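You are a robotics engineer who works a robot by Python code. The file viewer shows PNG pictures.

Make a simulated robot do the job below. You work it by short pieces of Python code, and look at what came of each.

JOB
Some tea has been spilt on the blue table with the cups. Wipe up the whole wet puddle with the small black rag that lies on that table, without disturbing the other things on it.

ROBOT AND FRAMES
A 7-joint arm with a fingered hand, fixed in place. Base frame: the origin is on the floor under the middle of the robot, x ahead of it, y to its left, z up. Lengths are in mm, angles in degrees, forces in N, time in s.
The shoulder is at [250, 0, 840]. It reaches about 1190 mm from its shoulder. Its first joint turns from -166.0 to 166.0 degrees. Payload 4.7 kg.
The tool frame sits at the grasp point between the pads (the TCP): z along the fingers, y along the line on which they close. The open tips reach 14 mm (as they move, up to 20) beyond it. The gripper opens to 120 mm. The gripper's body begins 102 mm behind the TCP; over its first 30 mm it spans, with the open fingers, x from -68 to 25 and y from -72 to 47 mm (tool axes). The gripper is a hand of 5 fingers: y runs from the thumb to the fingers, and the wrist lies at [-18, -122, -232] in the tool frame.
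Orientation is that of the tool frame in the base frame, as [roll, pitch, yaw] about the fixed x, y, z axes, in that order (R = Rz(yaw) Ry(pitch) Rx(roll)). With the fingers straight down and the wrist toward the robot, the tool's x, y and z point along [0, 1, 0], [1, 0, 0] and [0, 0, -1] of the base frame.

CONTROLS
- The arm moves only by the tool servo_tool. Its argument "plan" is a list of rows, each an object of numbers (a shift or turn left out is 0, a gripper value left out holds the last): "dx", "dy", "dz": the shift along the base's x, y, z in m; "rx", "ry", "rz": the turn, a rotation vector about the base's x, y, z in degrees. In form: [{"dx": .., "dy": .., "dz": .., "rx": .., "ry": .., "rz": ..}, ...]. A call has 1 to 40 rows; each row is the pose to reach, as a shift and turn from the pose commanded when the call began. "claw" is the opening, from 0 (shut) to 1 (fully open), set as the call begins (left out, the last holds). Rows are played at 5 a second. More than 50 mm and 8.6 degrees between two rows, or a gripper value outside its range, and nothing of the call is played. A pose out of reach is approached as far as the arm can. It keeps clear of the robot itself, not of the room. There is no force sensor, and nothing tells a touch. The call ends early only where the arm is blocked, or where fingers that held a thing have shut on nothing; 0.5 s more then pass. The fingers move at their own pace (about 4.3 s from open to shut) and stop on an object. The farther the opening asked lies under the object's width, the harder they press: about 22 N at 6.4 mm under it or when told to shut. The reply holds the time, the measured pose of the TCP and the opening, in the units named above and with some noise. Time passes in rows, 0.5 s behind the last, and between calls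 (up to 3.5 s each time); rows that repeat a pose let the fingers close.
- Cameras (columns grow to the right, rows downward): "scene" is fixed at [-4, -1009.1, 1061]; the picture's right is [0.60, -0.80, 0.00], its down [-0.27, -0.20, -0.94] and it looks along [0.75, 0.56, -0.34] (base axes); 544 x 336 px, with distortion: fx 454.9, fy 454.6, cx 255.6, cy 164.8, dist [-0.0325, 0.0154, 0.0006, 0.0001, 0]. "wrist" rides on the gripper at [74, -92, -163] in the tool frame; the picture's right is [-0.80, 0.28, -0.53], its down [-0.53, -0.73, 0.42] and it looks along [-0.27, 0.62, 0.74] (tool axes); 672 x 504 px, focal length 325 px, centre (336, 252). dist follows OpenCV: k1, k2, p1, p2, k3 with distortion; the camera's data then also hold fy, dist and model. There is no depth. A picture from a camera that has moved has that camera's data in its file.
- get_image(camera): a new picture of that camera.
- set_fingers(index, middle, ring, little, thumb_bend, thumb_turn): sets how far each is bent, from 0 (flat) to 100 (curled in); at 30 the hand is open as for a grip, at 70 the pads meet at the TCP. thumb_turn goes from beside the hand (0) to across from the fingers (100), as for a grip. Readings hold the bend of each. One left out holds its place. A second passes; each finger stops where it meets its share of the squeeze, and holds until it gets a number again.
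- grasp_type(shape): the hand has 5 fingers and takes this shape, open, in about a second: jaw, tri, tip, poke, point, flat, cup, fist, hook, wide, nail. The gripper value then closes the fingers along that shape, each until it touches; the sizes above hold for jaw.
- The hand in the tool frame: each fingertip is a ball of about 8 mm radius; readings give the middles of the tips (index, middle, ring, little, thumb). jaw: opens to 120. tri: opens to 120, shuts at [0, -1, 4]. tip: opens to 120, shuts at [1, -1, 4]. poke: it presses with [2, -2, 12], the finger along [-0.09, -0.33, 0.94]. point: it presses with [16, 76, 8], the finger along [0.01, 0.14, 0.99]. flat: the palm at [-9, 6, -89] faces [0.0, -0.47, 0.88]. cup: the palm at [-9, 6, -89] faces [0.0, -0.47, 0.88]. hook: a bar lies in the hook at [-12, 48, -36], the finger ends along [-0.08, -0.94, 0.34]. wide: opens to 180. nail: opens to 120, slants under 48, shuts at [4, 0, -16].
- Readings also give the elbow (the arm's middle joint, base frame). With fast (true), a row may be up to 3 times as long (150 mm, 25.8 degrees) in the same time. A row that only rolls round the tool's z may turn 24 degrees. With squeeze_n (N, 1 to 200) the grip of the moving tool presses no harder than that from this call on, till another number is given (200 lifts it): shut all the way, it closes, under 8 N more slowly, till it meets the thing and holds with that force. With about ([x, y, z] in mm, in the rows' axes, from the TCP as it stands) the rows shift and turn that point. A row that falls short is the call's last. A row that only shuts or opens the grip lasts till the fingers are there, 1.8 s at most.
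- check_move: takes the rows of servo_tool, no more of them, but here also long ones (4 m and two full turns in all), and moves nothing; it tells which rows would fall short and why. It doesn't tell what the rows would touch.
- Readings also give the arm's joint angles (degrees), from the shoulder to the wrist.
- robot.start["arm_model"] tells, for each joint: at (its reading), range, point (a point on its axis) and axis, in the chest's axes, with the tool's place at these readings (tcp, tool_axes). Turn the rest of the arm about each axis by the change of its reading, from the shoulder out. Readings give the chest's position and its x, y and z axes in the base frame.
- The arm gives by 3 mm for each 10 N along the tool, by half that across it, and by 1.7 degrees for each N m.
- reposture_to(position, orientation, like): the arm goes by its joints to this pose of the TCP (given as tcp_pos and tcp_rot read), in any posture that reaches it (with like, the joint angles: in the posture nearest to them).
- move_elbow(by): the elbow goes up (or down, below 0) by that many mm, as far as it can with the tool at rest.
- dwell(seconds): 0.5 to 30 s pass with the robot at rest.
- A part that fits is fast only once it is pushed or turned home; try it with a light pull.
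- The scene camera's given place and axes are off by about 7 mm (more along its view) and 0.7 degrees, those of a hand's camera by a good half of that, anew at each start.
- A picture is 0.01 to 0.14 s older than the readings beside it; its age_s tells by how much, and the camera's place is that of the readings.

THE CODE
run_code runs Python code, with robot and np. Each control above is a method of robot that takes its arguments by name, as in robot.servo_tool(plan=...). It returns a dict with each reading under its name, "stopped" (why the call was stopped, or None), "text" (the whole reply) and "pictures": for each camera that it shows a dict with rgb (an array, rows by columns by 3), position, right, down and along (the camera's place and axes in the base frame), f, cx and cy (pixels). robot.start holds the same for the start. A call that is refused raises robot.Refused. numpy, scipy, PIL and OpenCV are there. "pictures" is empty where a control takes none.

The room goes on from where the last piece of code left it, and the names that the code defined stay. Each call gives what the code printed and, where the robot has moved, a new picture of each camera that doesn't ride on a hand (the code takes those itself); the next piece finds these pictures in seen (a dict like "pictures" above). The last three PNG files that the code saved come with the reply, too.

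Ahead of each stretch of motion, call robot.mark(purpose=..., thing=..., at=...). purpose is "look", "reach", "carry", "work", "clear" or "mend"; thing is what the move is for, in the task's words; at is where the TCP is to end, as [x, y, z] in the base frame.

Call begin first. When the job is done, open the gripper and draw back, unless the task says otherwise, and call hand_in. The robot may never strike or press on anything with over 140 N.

Request:
begin()

```text
The code runs in /workdir/runs/start0.
t: 0.0
tcp_pos: [425.4, -336.6, 804.6]
tcp_rot: [-179.9, 0.0, 90.1]
grip_width: 119.7
shape: jaw
bend: [30.0, 30.0, 30.0, 30.0, 30.0, 97.0]
fingertips: [[7.2, 67.8, 4.2], [-12.5, 67.9, 5.2], [-33.0, 68.7, 0.4], [-51.2, 67.4, -21.9], [0.4, -68.9, 2.6]]
joint angles: [81.6, -15.6, 25.5, 124.2, 49.3, 51.8, -115.2]
elbow: [251.6, -20.0, 1304.4]
chest position: [250.9, -0.9, 839.1]
chest axes: [[1.0, 0.0002, -0.0001], [-0.0002, 1.0, 0.0], [0.0001, 0.0, 1.0]]
at 0 s; pictures: scene
```

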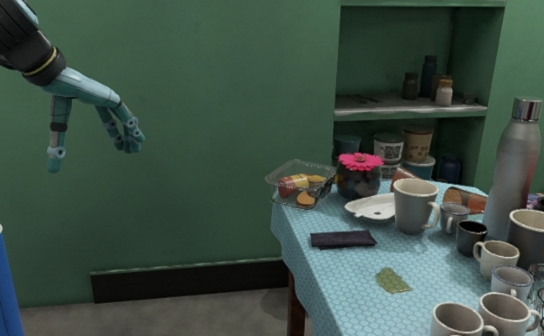

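```python
from PIL import Image
import cv2
print(robot.start.keys())
print(robot.start['arm_model'])
s=robot.get_image(camera='scene'); w=robot.get_image(camera='wrist')
print(s['text']); print(w['text'])
S0=s['pictures']['scene']; W0=w['pictures']['wrist']
print({k:v for k,v in S0.items() if k!='rgb'})
print({k:v for k,v in W0.items() if k!='rgb'})
Image.fromarray(S0['rgb']).resize((1632,1008),Image.LANCZOS).save('s0.png')
Image.fromarray(S0['rgb'][180:336,270:544]).resize((274*5,156*5),Image.LANCZOS).save('s0c.png')
Image.fromarray(W0['rgb']).resize((1344,1008),Image.LANCZOS).save('w0.png')
```

```text
dict_keys(['stopped', 'text', 't', 'tcp_pos', 'tcp_rot', 'grip_width', 'shape', 'bend', 'fingertips', 'joint angles', 'elbow', 'chest position', 'chest axes', 'pictures', 'arm_model'])
{'at': [81.57, -15.6, 25.46, 124.23, 49.29, 51.75, -115.22], 'range': [[-164.0, 164.0], [-84.0, 118.0], [-26.0, 95.0], [2.0, 147.0], [-164.0, 164.0], [-115.0, 115.0], [-172.0, 172.0]], 'point': [[-0.1, 0.0, -159.9], [-0.1, 0.0, 0.1], [-9.7, 64.9, 234.9], [2.5, -17.8, 467.8], [21.5, -145.4, 402.1], [52.4, -354.3, 197.5], [94.6, -354.3, 141.6]], 'axis': [[0.0001, 0.0, -1.0], [0.9892, 0.1466, 0.0001], [0.9892, 0.1466, 0.0001], [0.9892, 0.1466, 0.0001], [0.1054, -0.7105, -0.6957], [0.7225, -0.426, 0.5445], [0.6018, 0.0, -0.7986]], 'slides': [False, False, False, False, False, False, False], 'tcp': [174.9, -336.5, -34.7], 'tool_axes': [[-0.0001, 1.0, -0.0001], [1.0, 0.0001, 0.0], [0.0, -0.0001, -1.0]]}
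taken
taken
{'position': array([   -4. , -1009.1,  1061. ]), 'right': array([ 0.599 , -0.8007,  0.    ]), 'down': array([-0.2702, -0.2021, -0.9414]), 'along': array([ 0.7538,  0.5639, -0.3374]), 'f': 454.9, 'cx': 255.6, 'cy': 164.8, 'fy': 454.6, 'dist': array([-0.0325,  0.0154,  0.0006,  0.0001,  0.    ]), 'model': 'radial', 'age_s': 0.099}
{'position': array([ 332.4, -262.8,  968.6]), 'right': array([ 0.2806, -0.8032,  0.5255]), 'down': array([-0.7316, -0.5333, -0.4246]), 'along': array([ 0.6214, -0.2653, -0.7372]), 'f': 324.6, 'cx': 336.0, 'cy': 252.0, 'age_s': 0.035}
at 0 s; pictures: s0.png, s0c.png, w0.png
```

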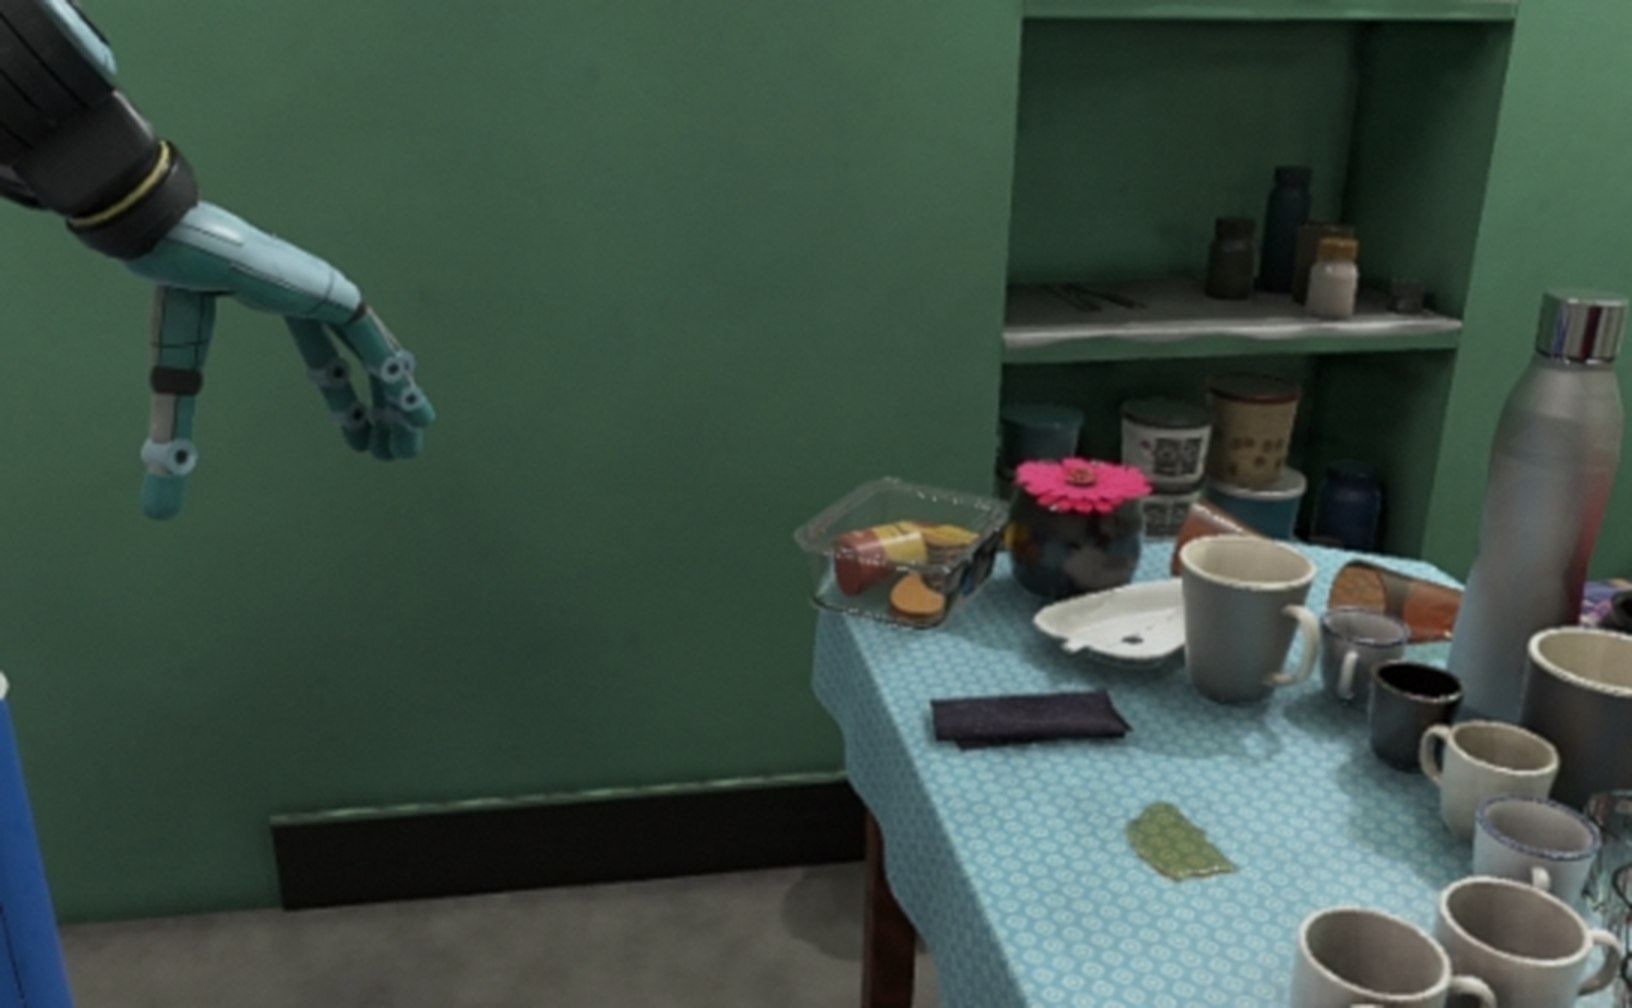

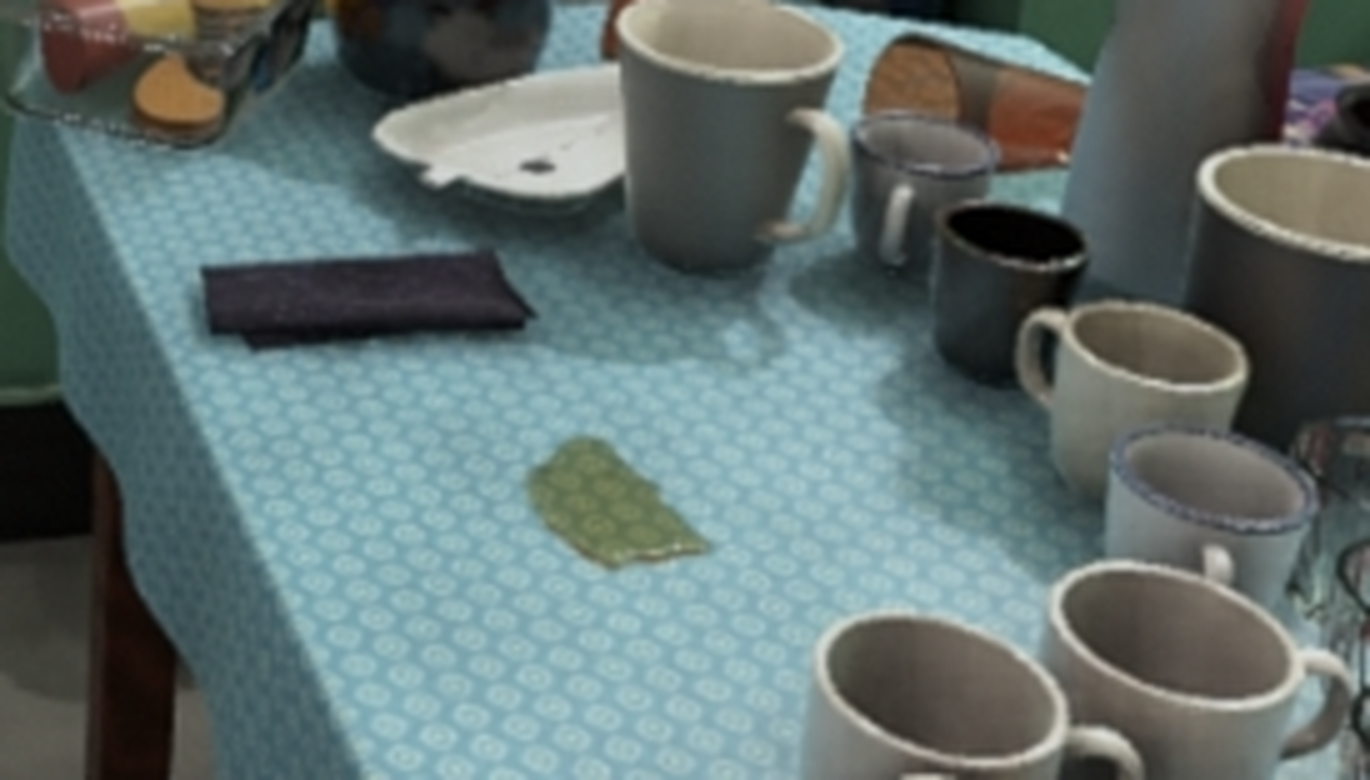

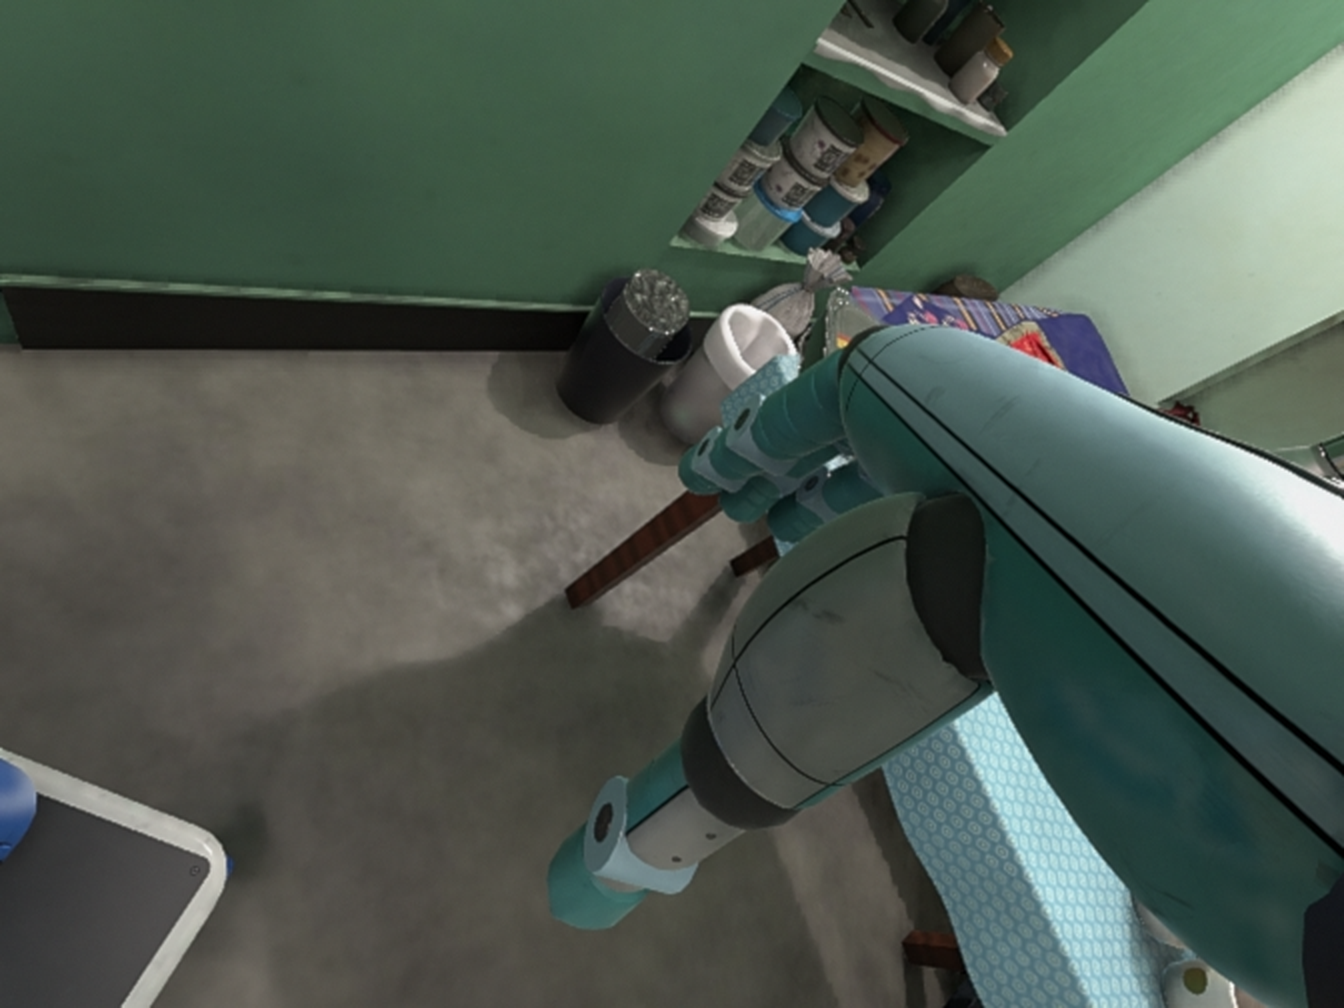

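```python
from scipy.spatial.transform import Rotation as Rot
def ray(P,u,v):
    if 'dist' in P and P['dist'] is not None:
        K=np.array([[P['f'],0,P['cx']],[0,P.get('fy',P['f']),P['cy']],[0,0,1]])
        x,y=cv2.undistortPoints(np.array([[[u,v]]],float),K,np.array(P['dist'],float))[0,0]
    else:
        x,y=(u-P['cx'])/P['f'],(v-P['cy'])/P['f']
    d=x*P['right']+y*P['down']+P['along']
    return np.array(P['position'],float),d/np.linalg.norm(d)
def onz(P,u,v,z):
    o,d=ray(P,u,v); return o+d*(z-o[2])/d[2]
def proj(P,X):
    X=np.atleast_2d(X)-P['position']
    c=np.stack([X@P['right'],X@P['down'],X@P['along']],1)
    x,y=c[:,0]/c[:,2],c[:,1]/c[:,2]
    if 'dist' in P:
        k1,k2,p1,p2,k3=P['dist']; r2=x*x+y*y; k=1+k1*r2+k2*r2**2+k3*r2**3
        x,y=x*k+2*p1*x*y+p2*(r2+2*x*x), y*k+p1*(r2+2*y*y)+2*p2*x*y
    return np.stack([P['f']*x+P['cx'],P.get('fy',P['f'])*y+P['cy']],1)
def tri(obs):
    A=np.zeros((3,3));b=np.zeros(3);R=[]
    for P,u,v in obs:
        o,d=ray(P,u,v);M=np.eye(3)-np.outer(d,d);A+=M;b+=M@o;R.append((o,M))
    X=np.linalg.solve(A,b)
    return X,[float(np.linalg.norm(M@(X-o))) for o,M in R]
np.set_printoptions(precision=1,suppress=True)
for z in [550,600,650,700,750]:
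    print(z,'scene edge',onz(S0,270+60/5,180+135/5,z),onz(S0,270+360/5,180+775/5,z),'wrist edge',onz(W0,950/2,725/2,z),onz(W0,1090/2,1000/2,z))
    print('   rag',onz(S0,343,239,z),'puddle',onz(S0,392,280,z))
print(proj(S0,[[425.4-68.9,-336.2,802],[425.4+67.8,-336.6+7.2,800.4]])*3)
```

```text
550 scene edge [ 914.4 -409.3  550. ] [ 562.4 -761.5  550. ] wrist edge [ 646.3 -766.9  550. ] [ 473.1 -951.5  550. ]
   rag [ 854.  -617.2  550. ] puddle [ 762.6 -768.7  550. ]
600 scene edge [ 824.5 -468.   600. ] [ 507.  -785.7  600. ] wrist edge [ 608.8 -706.7  600. ] [ 456.3 -869.2  600. ]
   rag [ 770.1 -655.6  600. ] puddle [ 687.6 -792.3  600. ]
650 scene edge [ 734.7 -526.6  650. ] [ 451.6 -809.9  650. ] wrist edge [ 571.3 -646.4  650. ] [ 439.5 -787.   650. ]
   rag [ 686.1 -693.9  650. ] puddle [ 612.6 -815.8  650. ]
700 scene edge [ 644.8 -585.3  700. ] [ 396.2 -834.2  700. ] wrist edge [ 533.8 -586.2  700. ] [ 422.7 -704.7  700. ]
   rag [ 602.1 -732.3  700. ] puddle [ 537.5 -839.3  700. ]
750 scene edge [ 554.9 -644.   750. ] [ 340.7 -858.4  750. ] wrist edge [ 496.3 -526.   750. ] [ 405.9 -622.4  750. ]
   rag [ 518.2 -770.6  750. ] puddle [ 462.5 -862.8  750. ]
[[173.7 513.7]
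 [370.4 452.1]]
at 0 s; pictures: none, as the robot has not moved
```

```python
def avg(cam,n=8):
    Ps=[robot.get_image(camera=cam)['pictures'][cam] for _ in range(n)]
    P=dict(Ps[-1]);P['rgb']=np.mean([p['rgb'].astype(float) for p in Ps],0).astype(np.uint8)
    for k in ['position','right','down','along']: P[k]=np.mean([p[k] for p in Ps],0)
    return P
S0=avg('scene')
def ortho(P,z,x0=450,x1=1000,y0=-1050,y1=-450,s=2,grid=50,name=None):
    # picture: right = +x, up = +y
    xs=np.arange(x0,x1,1/s);ys=np.arange(y1,y0,-1/s)
    X,Y=np.meshgrid(xs,ys)
    uv=proj(P,np.stack([X.ravel(),Y.ravel(),np.full(X.size,z)],1)).astype(np.float32)
    im=cv2.remap(P['rgb'],uv[:,0].reshape(X.shape),uv[:,1].reshape(X.shape),cv2.INTER_CUBIC)
    im=np.ascontiguousarray(im)
    if grid:
        ov=im.copy()
        for x in range(int(np.ceil(x0/grid)*grid),x1,grid):
            cv2.line(ov,(int((x-x0)*s),0),(int((x-x0)*s),im.shape[0]),(255,255,0),1)
        for y in range(int(np.ceil(y0/grid)*grid),y1,grid):
            cv2.line(ov,(0,int((y1-y)*s)),(im.shape[1],int((y1-y)*s)),(255,255,0),1)
        im=cv2.addWeighted(im,.65,ov,.35,0)
        for x in range(int(np.ceil(x0/grid)*grid),x1,grid): cv2.putText(im,str(x),(int((x-x0)*s)+2,12),0,.45,(255,0,0),1)
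        for y in range(int(np.ceil(y0/grid)*grid),y1,grid): cv2.putText(im,str(y),(2,int((y1-y)*s)-2),0,.45,(255,0,0),1)
    if name: Image.fromarray(im).save(name)
    return im
ortho(S0,620,name='o.png')
c=S0['rgb'][220:260,300:390].astype(float)
c=(255*(c/255)**0.55).astype(np.uint8)
Image.fromarray(c).resize((90*16,40*16),Image.BICUBIC).save('rag.png')
```

```text
at 0 s; pictures: o.png, rag.png
```

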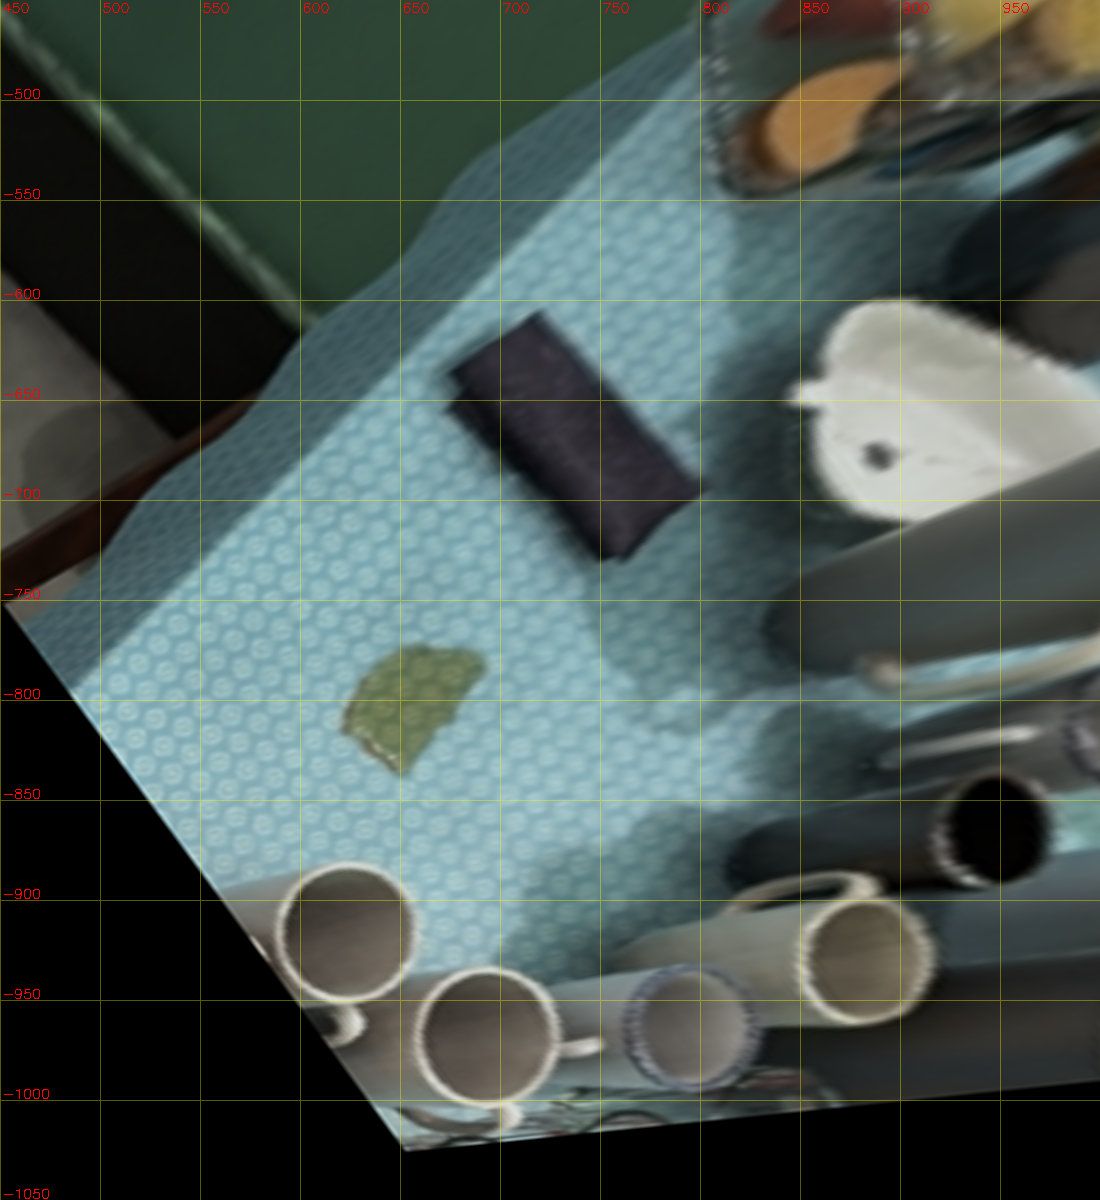

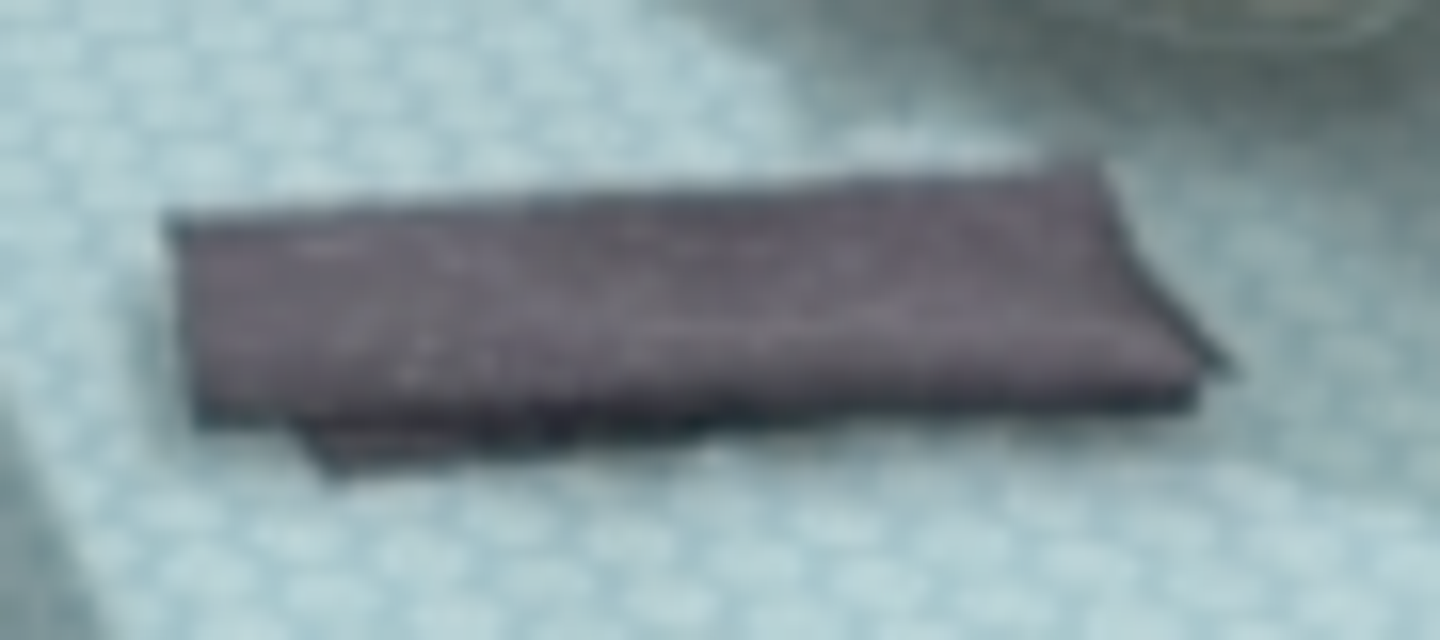

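```python
cmdP=np.array([425.0,-336.5,805.0]); R0=np.array([[0,1,0],[1,0,0],[0,0,-1.]]).T; cmdR=R0.copy()
def RY(a,tilt=0,roll=0): # heading of tool y, tilt about tool x, roll about tool y
    return Rot.from_euler('z',a,degrees=True).as_matrix()@R0@Rot.from_euler('xy',[tilt,roll],degrees=True).as_matrix()
def row(p,R):
    d=(np.array(p)-cmdP)/1000; r=Rot.from_matrix(R@cmdR.T).as_rotvec(degrees=True)
    return dict(dx=float(d[0]),dy=float(d[1]),dz=float(d[2]),rx=float(r[0]),ry=float(r[1]),rz=float(r[2]))
for a in [-47,43,-137]:
    r=robot.check_move(plan=[row([690,-650,750],RY(0)),row([735,-670,635],RY(a)),row([657,-802,635],RY(a)),row([610,-840,635],RY(a))])
    print(a,r['text'])
```

```text
-47 every row is in reach
fingertips at the last pose, as now bent (base frame): [[661.0, -885.0, 631.0], [647.0, -899.0, 630.0], [633.0, -913.0, 635.0], [618.0, -924.0, 657.0], [563.0, -790.0, 632.0]]
43 would fall short: row 3, 4 (row 3: the arm is stretched; short by 55.0 mm and 0.0 degrees; no clear posture reaches the last pose from here; it does with the tool turned by [-30.0, 1.0, 0.0] degrees about the base axes)
fingertips at the last pose, as now bent (base frame): [[655.0, -789.0, 631.0], [669.0, -803.0, 630.0], [683.0, -817.0, 635.0], [694.0, -832.0, 657.0], [560.0, -887.0, 632.0]]
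-137 every row is in reach
fingertips at the last pose, as now bent (base frame): [[565.0, -892.0, 631.0], [551.0, -877.0, 630.0], [537.0, -863.0, 635.0], [526.0, -848.0, 657.0], [660.0, -793.0, 632.0]]
at 0 s; pictures: scene
```

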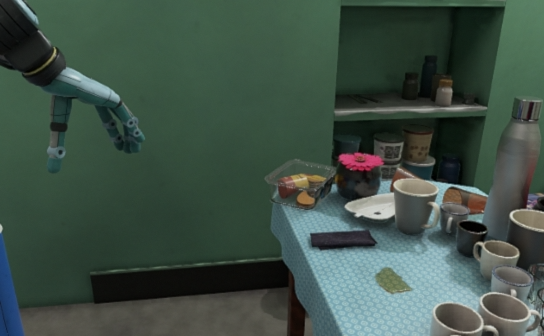

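```python
from scipy.spatial.transform import Slerp
def play(poses,**kw):
    global cmdP,cmdR,last
    last=robot.servo_tool(plan=[row(p,R) for p,R in poses],**kw)
    if last['stopped']:
        print('STOPPED',last['stopped']); cmdP=np.array(last['tcp_pos'],float); cmdR=Rot.from_euler('xyz',last['tcp_rot'],degrees=True).as_matrix()
    else:
        cmdP=np.array(poses[-1][0],float); cmdR=poses[-1][1].copy()
    print(last['text']); return last
def line(p,R=None,n=10,p0=None,Ra=None):
    p0=cmdP if p0 is None else np.array(p0,float); Ra=cmdR if Ra is None else Ra; R=Ra if R is None else R
    sl=Slerp([0,1],Rot.from_matrix([Ra,R])); out=[]
    for i in range(1,n+1):
        s=0.5-0.5*np.cos(np.pi*i/n); out.append((p0+(np.array(p,float)-p0)*s,sl(min(s,1)).as_matrix()))
    return out
W0=avg('wrist',4)
robot.mark(purpose='reach',thing='small black rag',at=[712,-645,740])
play(line([712,-645,740],RY(-47),15))
S1=avg('scene');W1=avg('wrist',6)
Image.fromarray(S1['rgb']).resize((1632,1008),Image.LANCZOS).save('s1.png')
Image.fromarray(W1['rgb']).resize((1344,1008),Image.LANCZOS).save('w1.png')
```

```text
t: 3.5
tcp_pos: [712.2, -644.9, 740.6]
tcp_rot: [-179.9, -0.1, 42.9]
grip_width: 119.6
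shape: jaw
bend: [30.0, 30.0, 30.0, 30.0, 30.0, 97.0]
fingertips: [[7.2, 67.8, 4.2], [-12.5, 67.9, 5.2], [-33.0, 68.7, 0.4], [-51.2, 67.4, -21.9], [0.4, -68.9, 2.6]]
joint angles: [57.3, 30.9, 8.2, 89.7, 23.4, 16.0, -30.7]
elbow: [418.0, -262.6, 1210.3]
joints allow a turn about the tool's z of: [0.0, 0.0]
chest position: [250.9, -1.0, 839.1]
chest axes: [[1.0, 0.0, -0.0001], [0.0, 1.0, 0.0001], [0.0001, -0.0001, 1.0]]
at 4 s; pictures: scene, s1.png, w1.png
```

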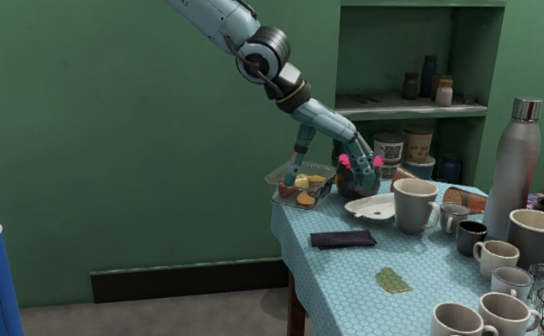

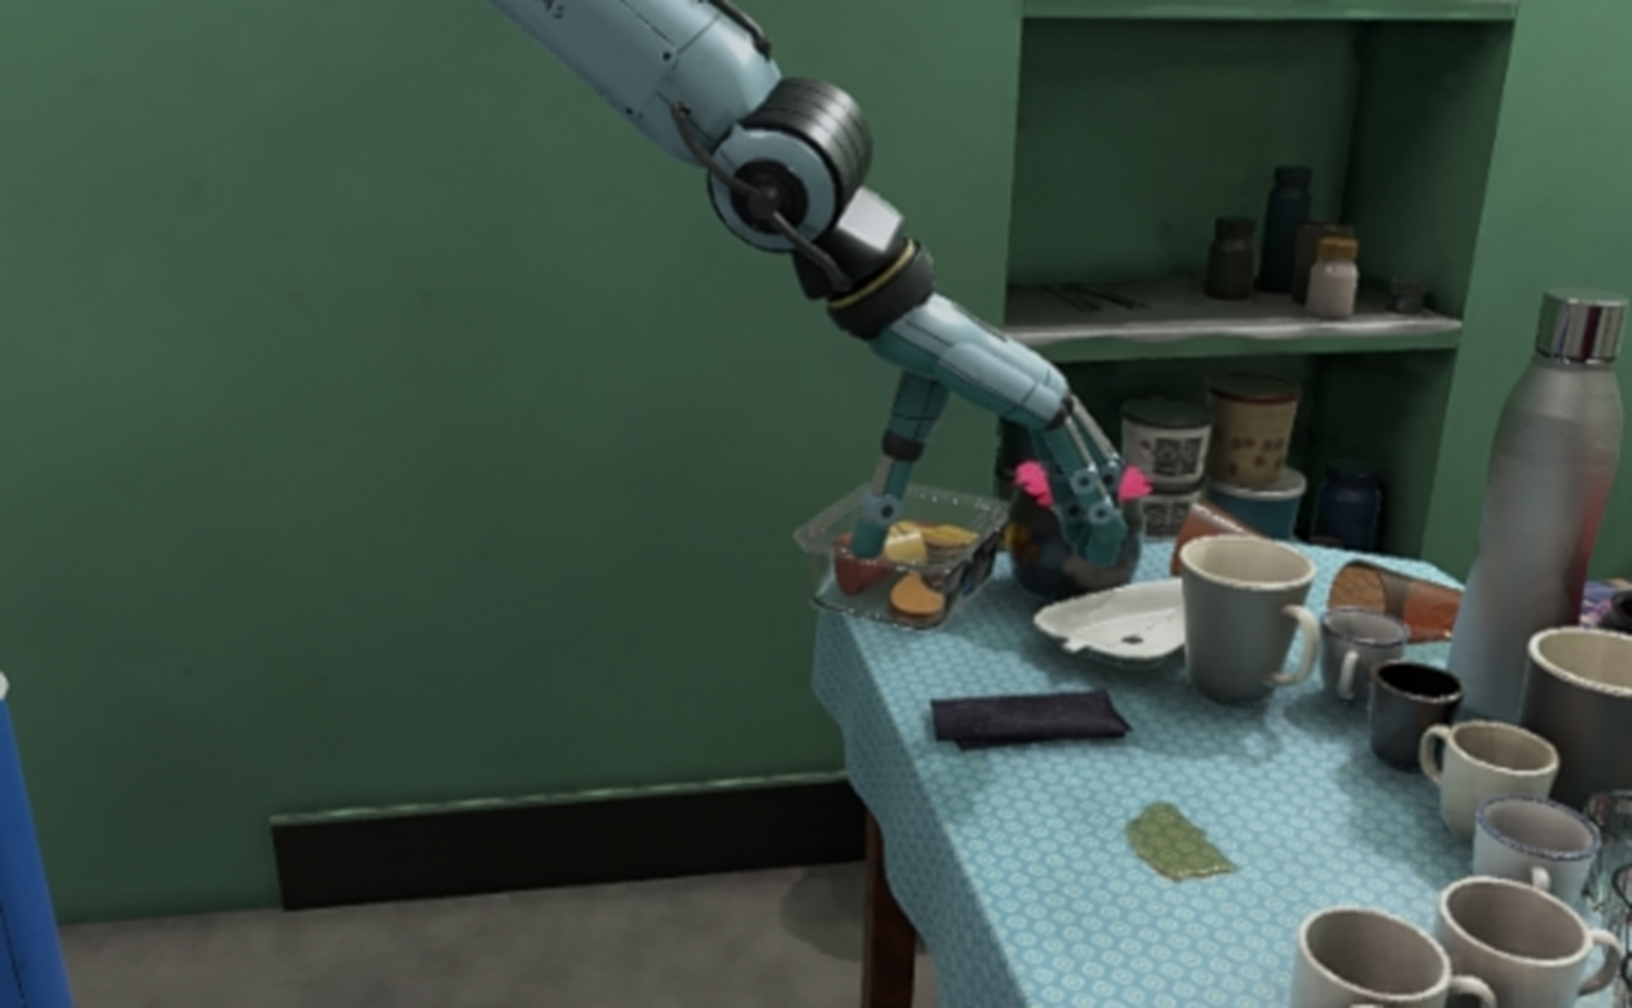

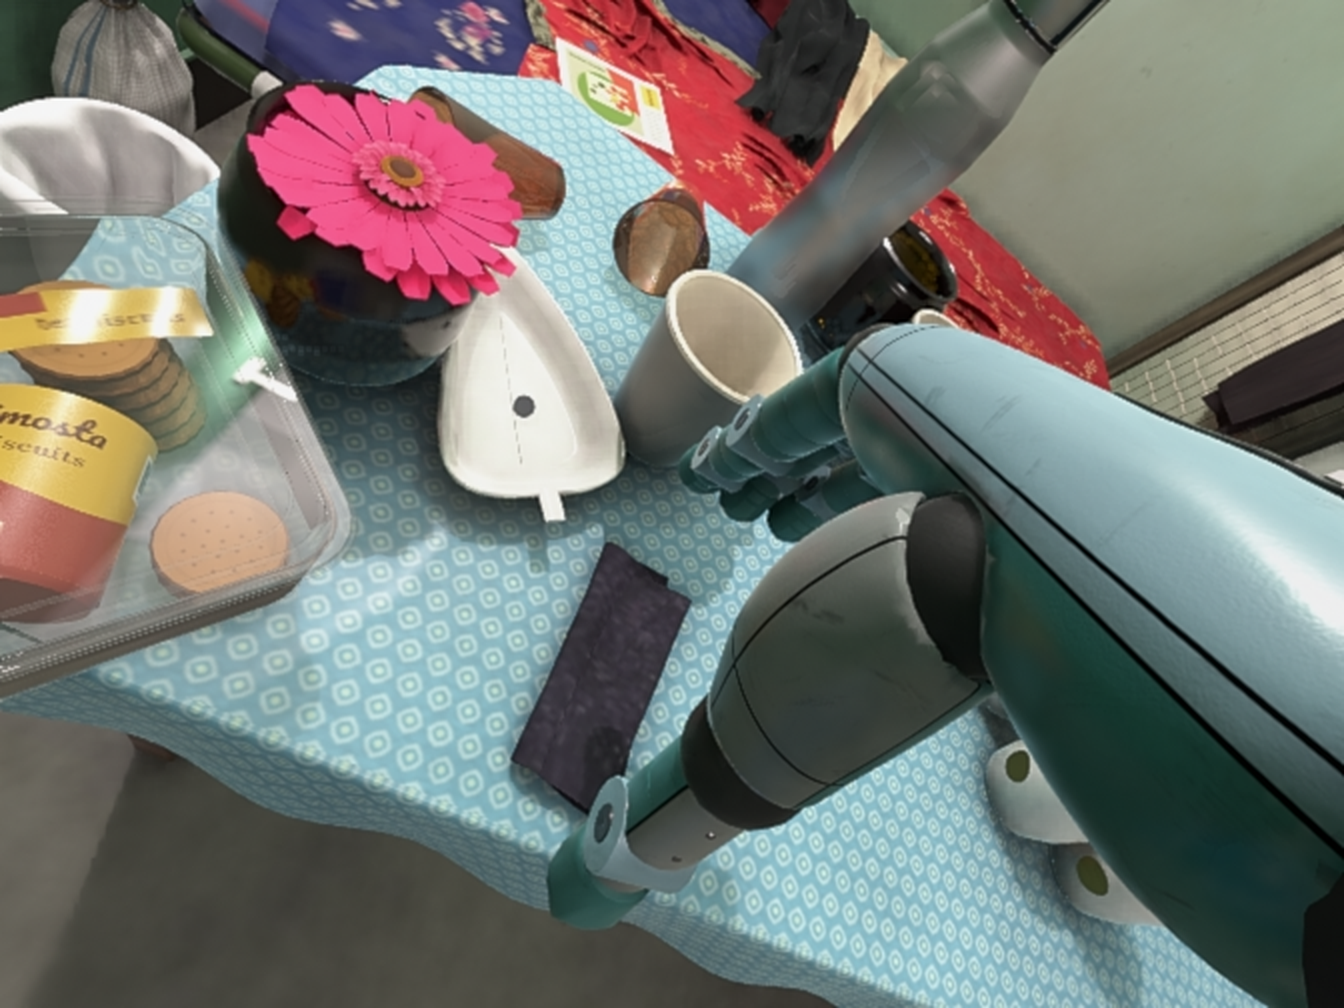

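```python
def crop(P,u0,v0,u1,v1,s,g=1,name=None,pts=None):
    c=P['rgb'][v0:v1,u0:u1].astype(float);c=(255*(c/255)**g).astype(np.uint8)
    im=cv2.resize(c,None,fx=s,fy=s,interpolation=cv2.INTER_CUBIC)
    if pts is not None:
        for X in pts:
            u,v=proj(P,X)[0]; r=8*P['f']/((X-P['position'])@P['along'])*s
            cv2.circle(im,(int((u-u0+.5)*s),int((v-v0+.5)*s)),int(r),(255,0,0),1)
    if name: Image.fromarray(im).save(name)
    return im
def tips(r):
    R=Rot.from_euler('xyz',r['tcp_rot'],degrees=True).as_matrix()
    return np.array(r['tcp_pos'])+np.array(r['fingertips'])@R.T
crop(W1,230,250,380,430,6,.6,'wr.png')
crop(S1,270,140,400,210,10,.8,'st.png',tips(last))
def sc(x,y): return (S0,300+x/16-.5,220+y/16-.5)
def wc(x,y,W=W1): return (W,x/2-.5,y/2-.5)
print('far-left',tri([sc(165,212),wc(511,760)]))
print('far-right',tri([sc(1095,155),wc(607,541)]))
print('low right',tri([sc(1240,378),wc(668,577)]))
print('near right',tri([sc(1195,400),wc(691,601)]))
print('dish dot',tri([(S0,270+537/5-.5,180+165/5-.5),wc(524,406)]))
print('dish tab',tri([(S0,270+428/5-.5,180+182/5-.5),wc(555,520)]))
print('flower',tri([(S0,1080/3-.5,474/3-.5),wc(401,170)]))
print('biscuit',tri([(S0,270+178/5-.5,180+88/5-.5),wc(220,545)]))
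ortho(W1,620,name='ow.png')
```

```text
far-left (array([ 696.7, -622.6,  636.7]), [4.2578188213083, 4.257818821308239])
far-right (array([ 775.4, -706.4,  637.4]), [1.676245404067591, 1.676245404067765])
low right (array([ 749.3, -738. ,  629.2]), [2.70834300597396, 2.7083430059740974])
near right (array([ 731.9, -740. ,  635.3]), [3.6056852991267356, 3.605685299126644])
dish dot (array([ 856.1, -690.9,  638.3]), [1.2865749852965527, 1.2865749852967403])
dish tab (array([ 786.3, -673.1,  653.1]), [2.536768057619824, 2.5367680576196685])
flower (array([ 899.3, -621.7,  735.9]), [0.04225716165027911, 0.042257161650308746])
biscuit (array([ 801.4, -547.4,  656. ]), [3.5252283877585953, 3.525228387758808])
at 4 s; pictures: wr.png, st.png, ow.png
```

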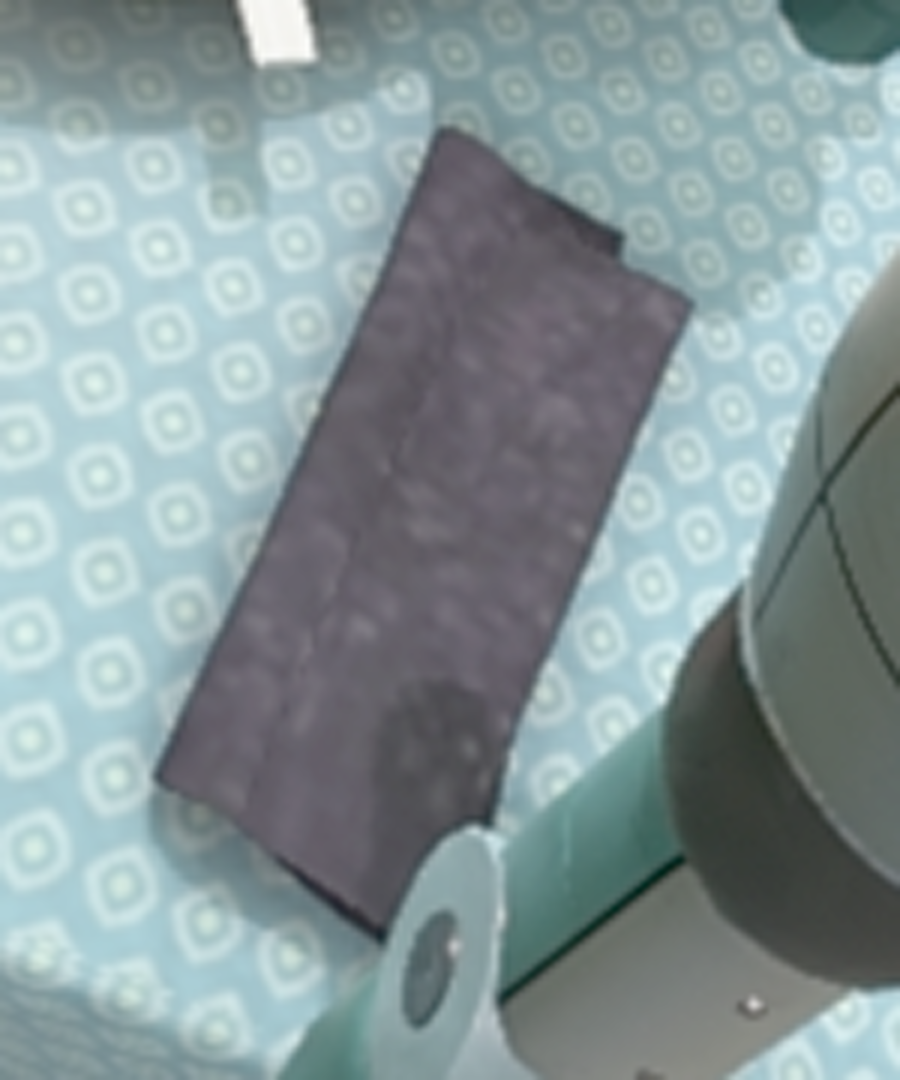

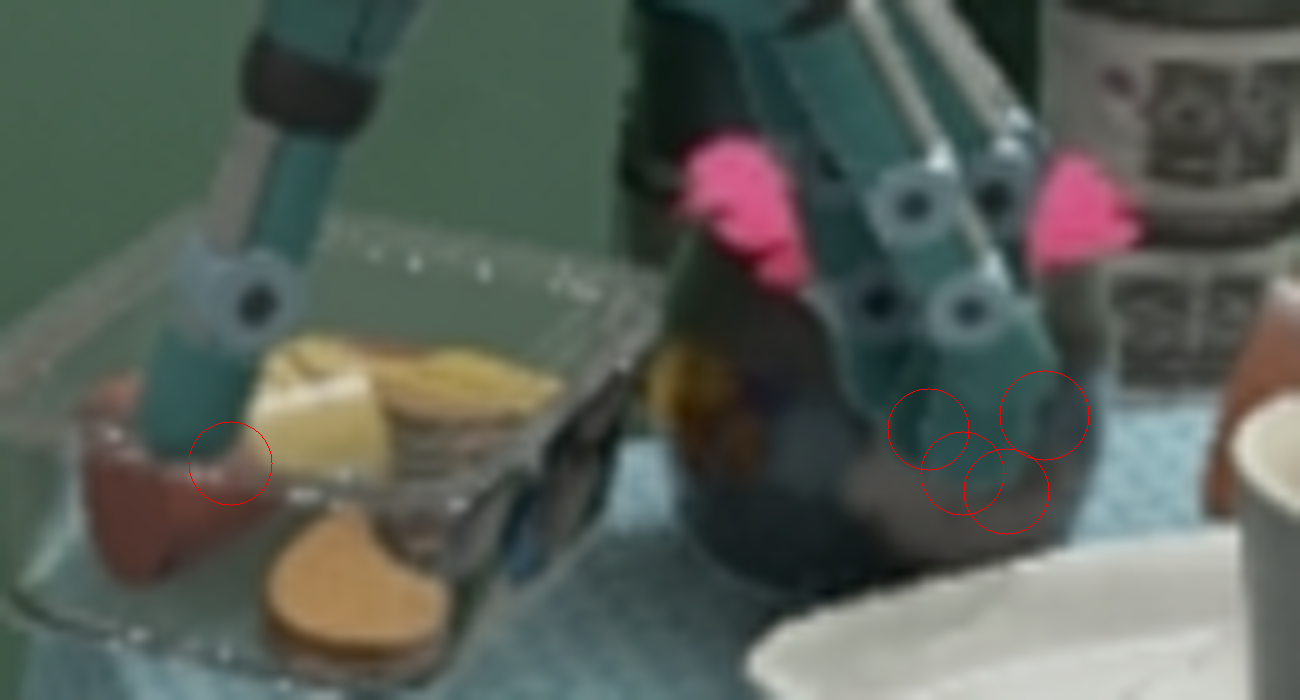

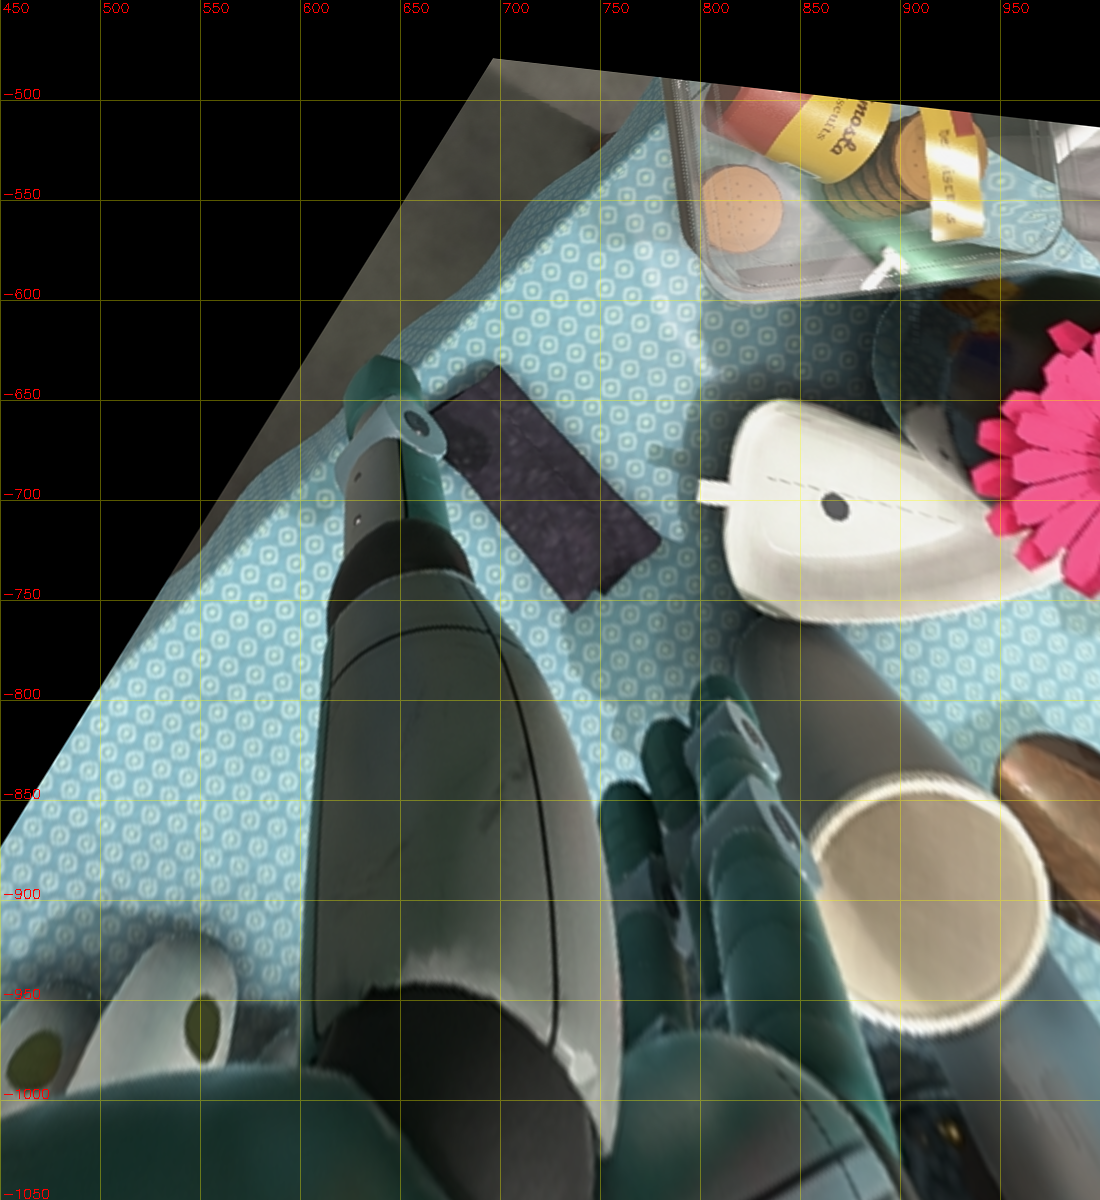

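```python
r0=robot.start; r1=last
crop(S0,30,110,160,190,10,.7,'st0.png',tips(r0))
crop(W1,260,200,440,480,4,.8,'wt.png',tips(r1))
print(proj(W1,tips(r1)),proj(S0,tips(r0)),proj(S1,tips(r1)))
d=np.abs(S1['rgb'].astype(float)-S0['rgb'].astype(float)).sum(2)
D=dict(S1);D['rgb']=np.repeat(np.clip(d*3,0,255)[...,None],3,2).astype(np.uint8)
crop(D,270,140,400,210,10,1,'st.png',tips(last))
```

```text
[[349.3 239.7]
 [369.2 254.3]
 [394.  265.2]
 [432.8 267.5]
 [289.7 448. ]] [[123.4 150.7]
 [130.3 153.2]
 [137.7 152.7]
 [142.8 142.8]
 [ 57.9 171.2]] [[362.3 182.4]
 [365.7 186.8]
 [370.1 188.7]
 [374.  181.1]
 [292.5 185.8]]
at 4 s; pictures: st0.png, wt.png, st.png
```

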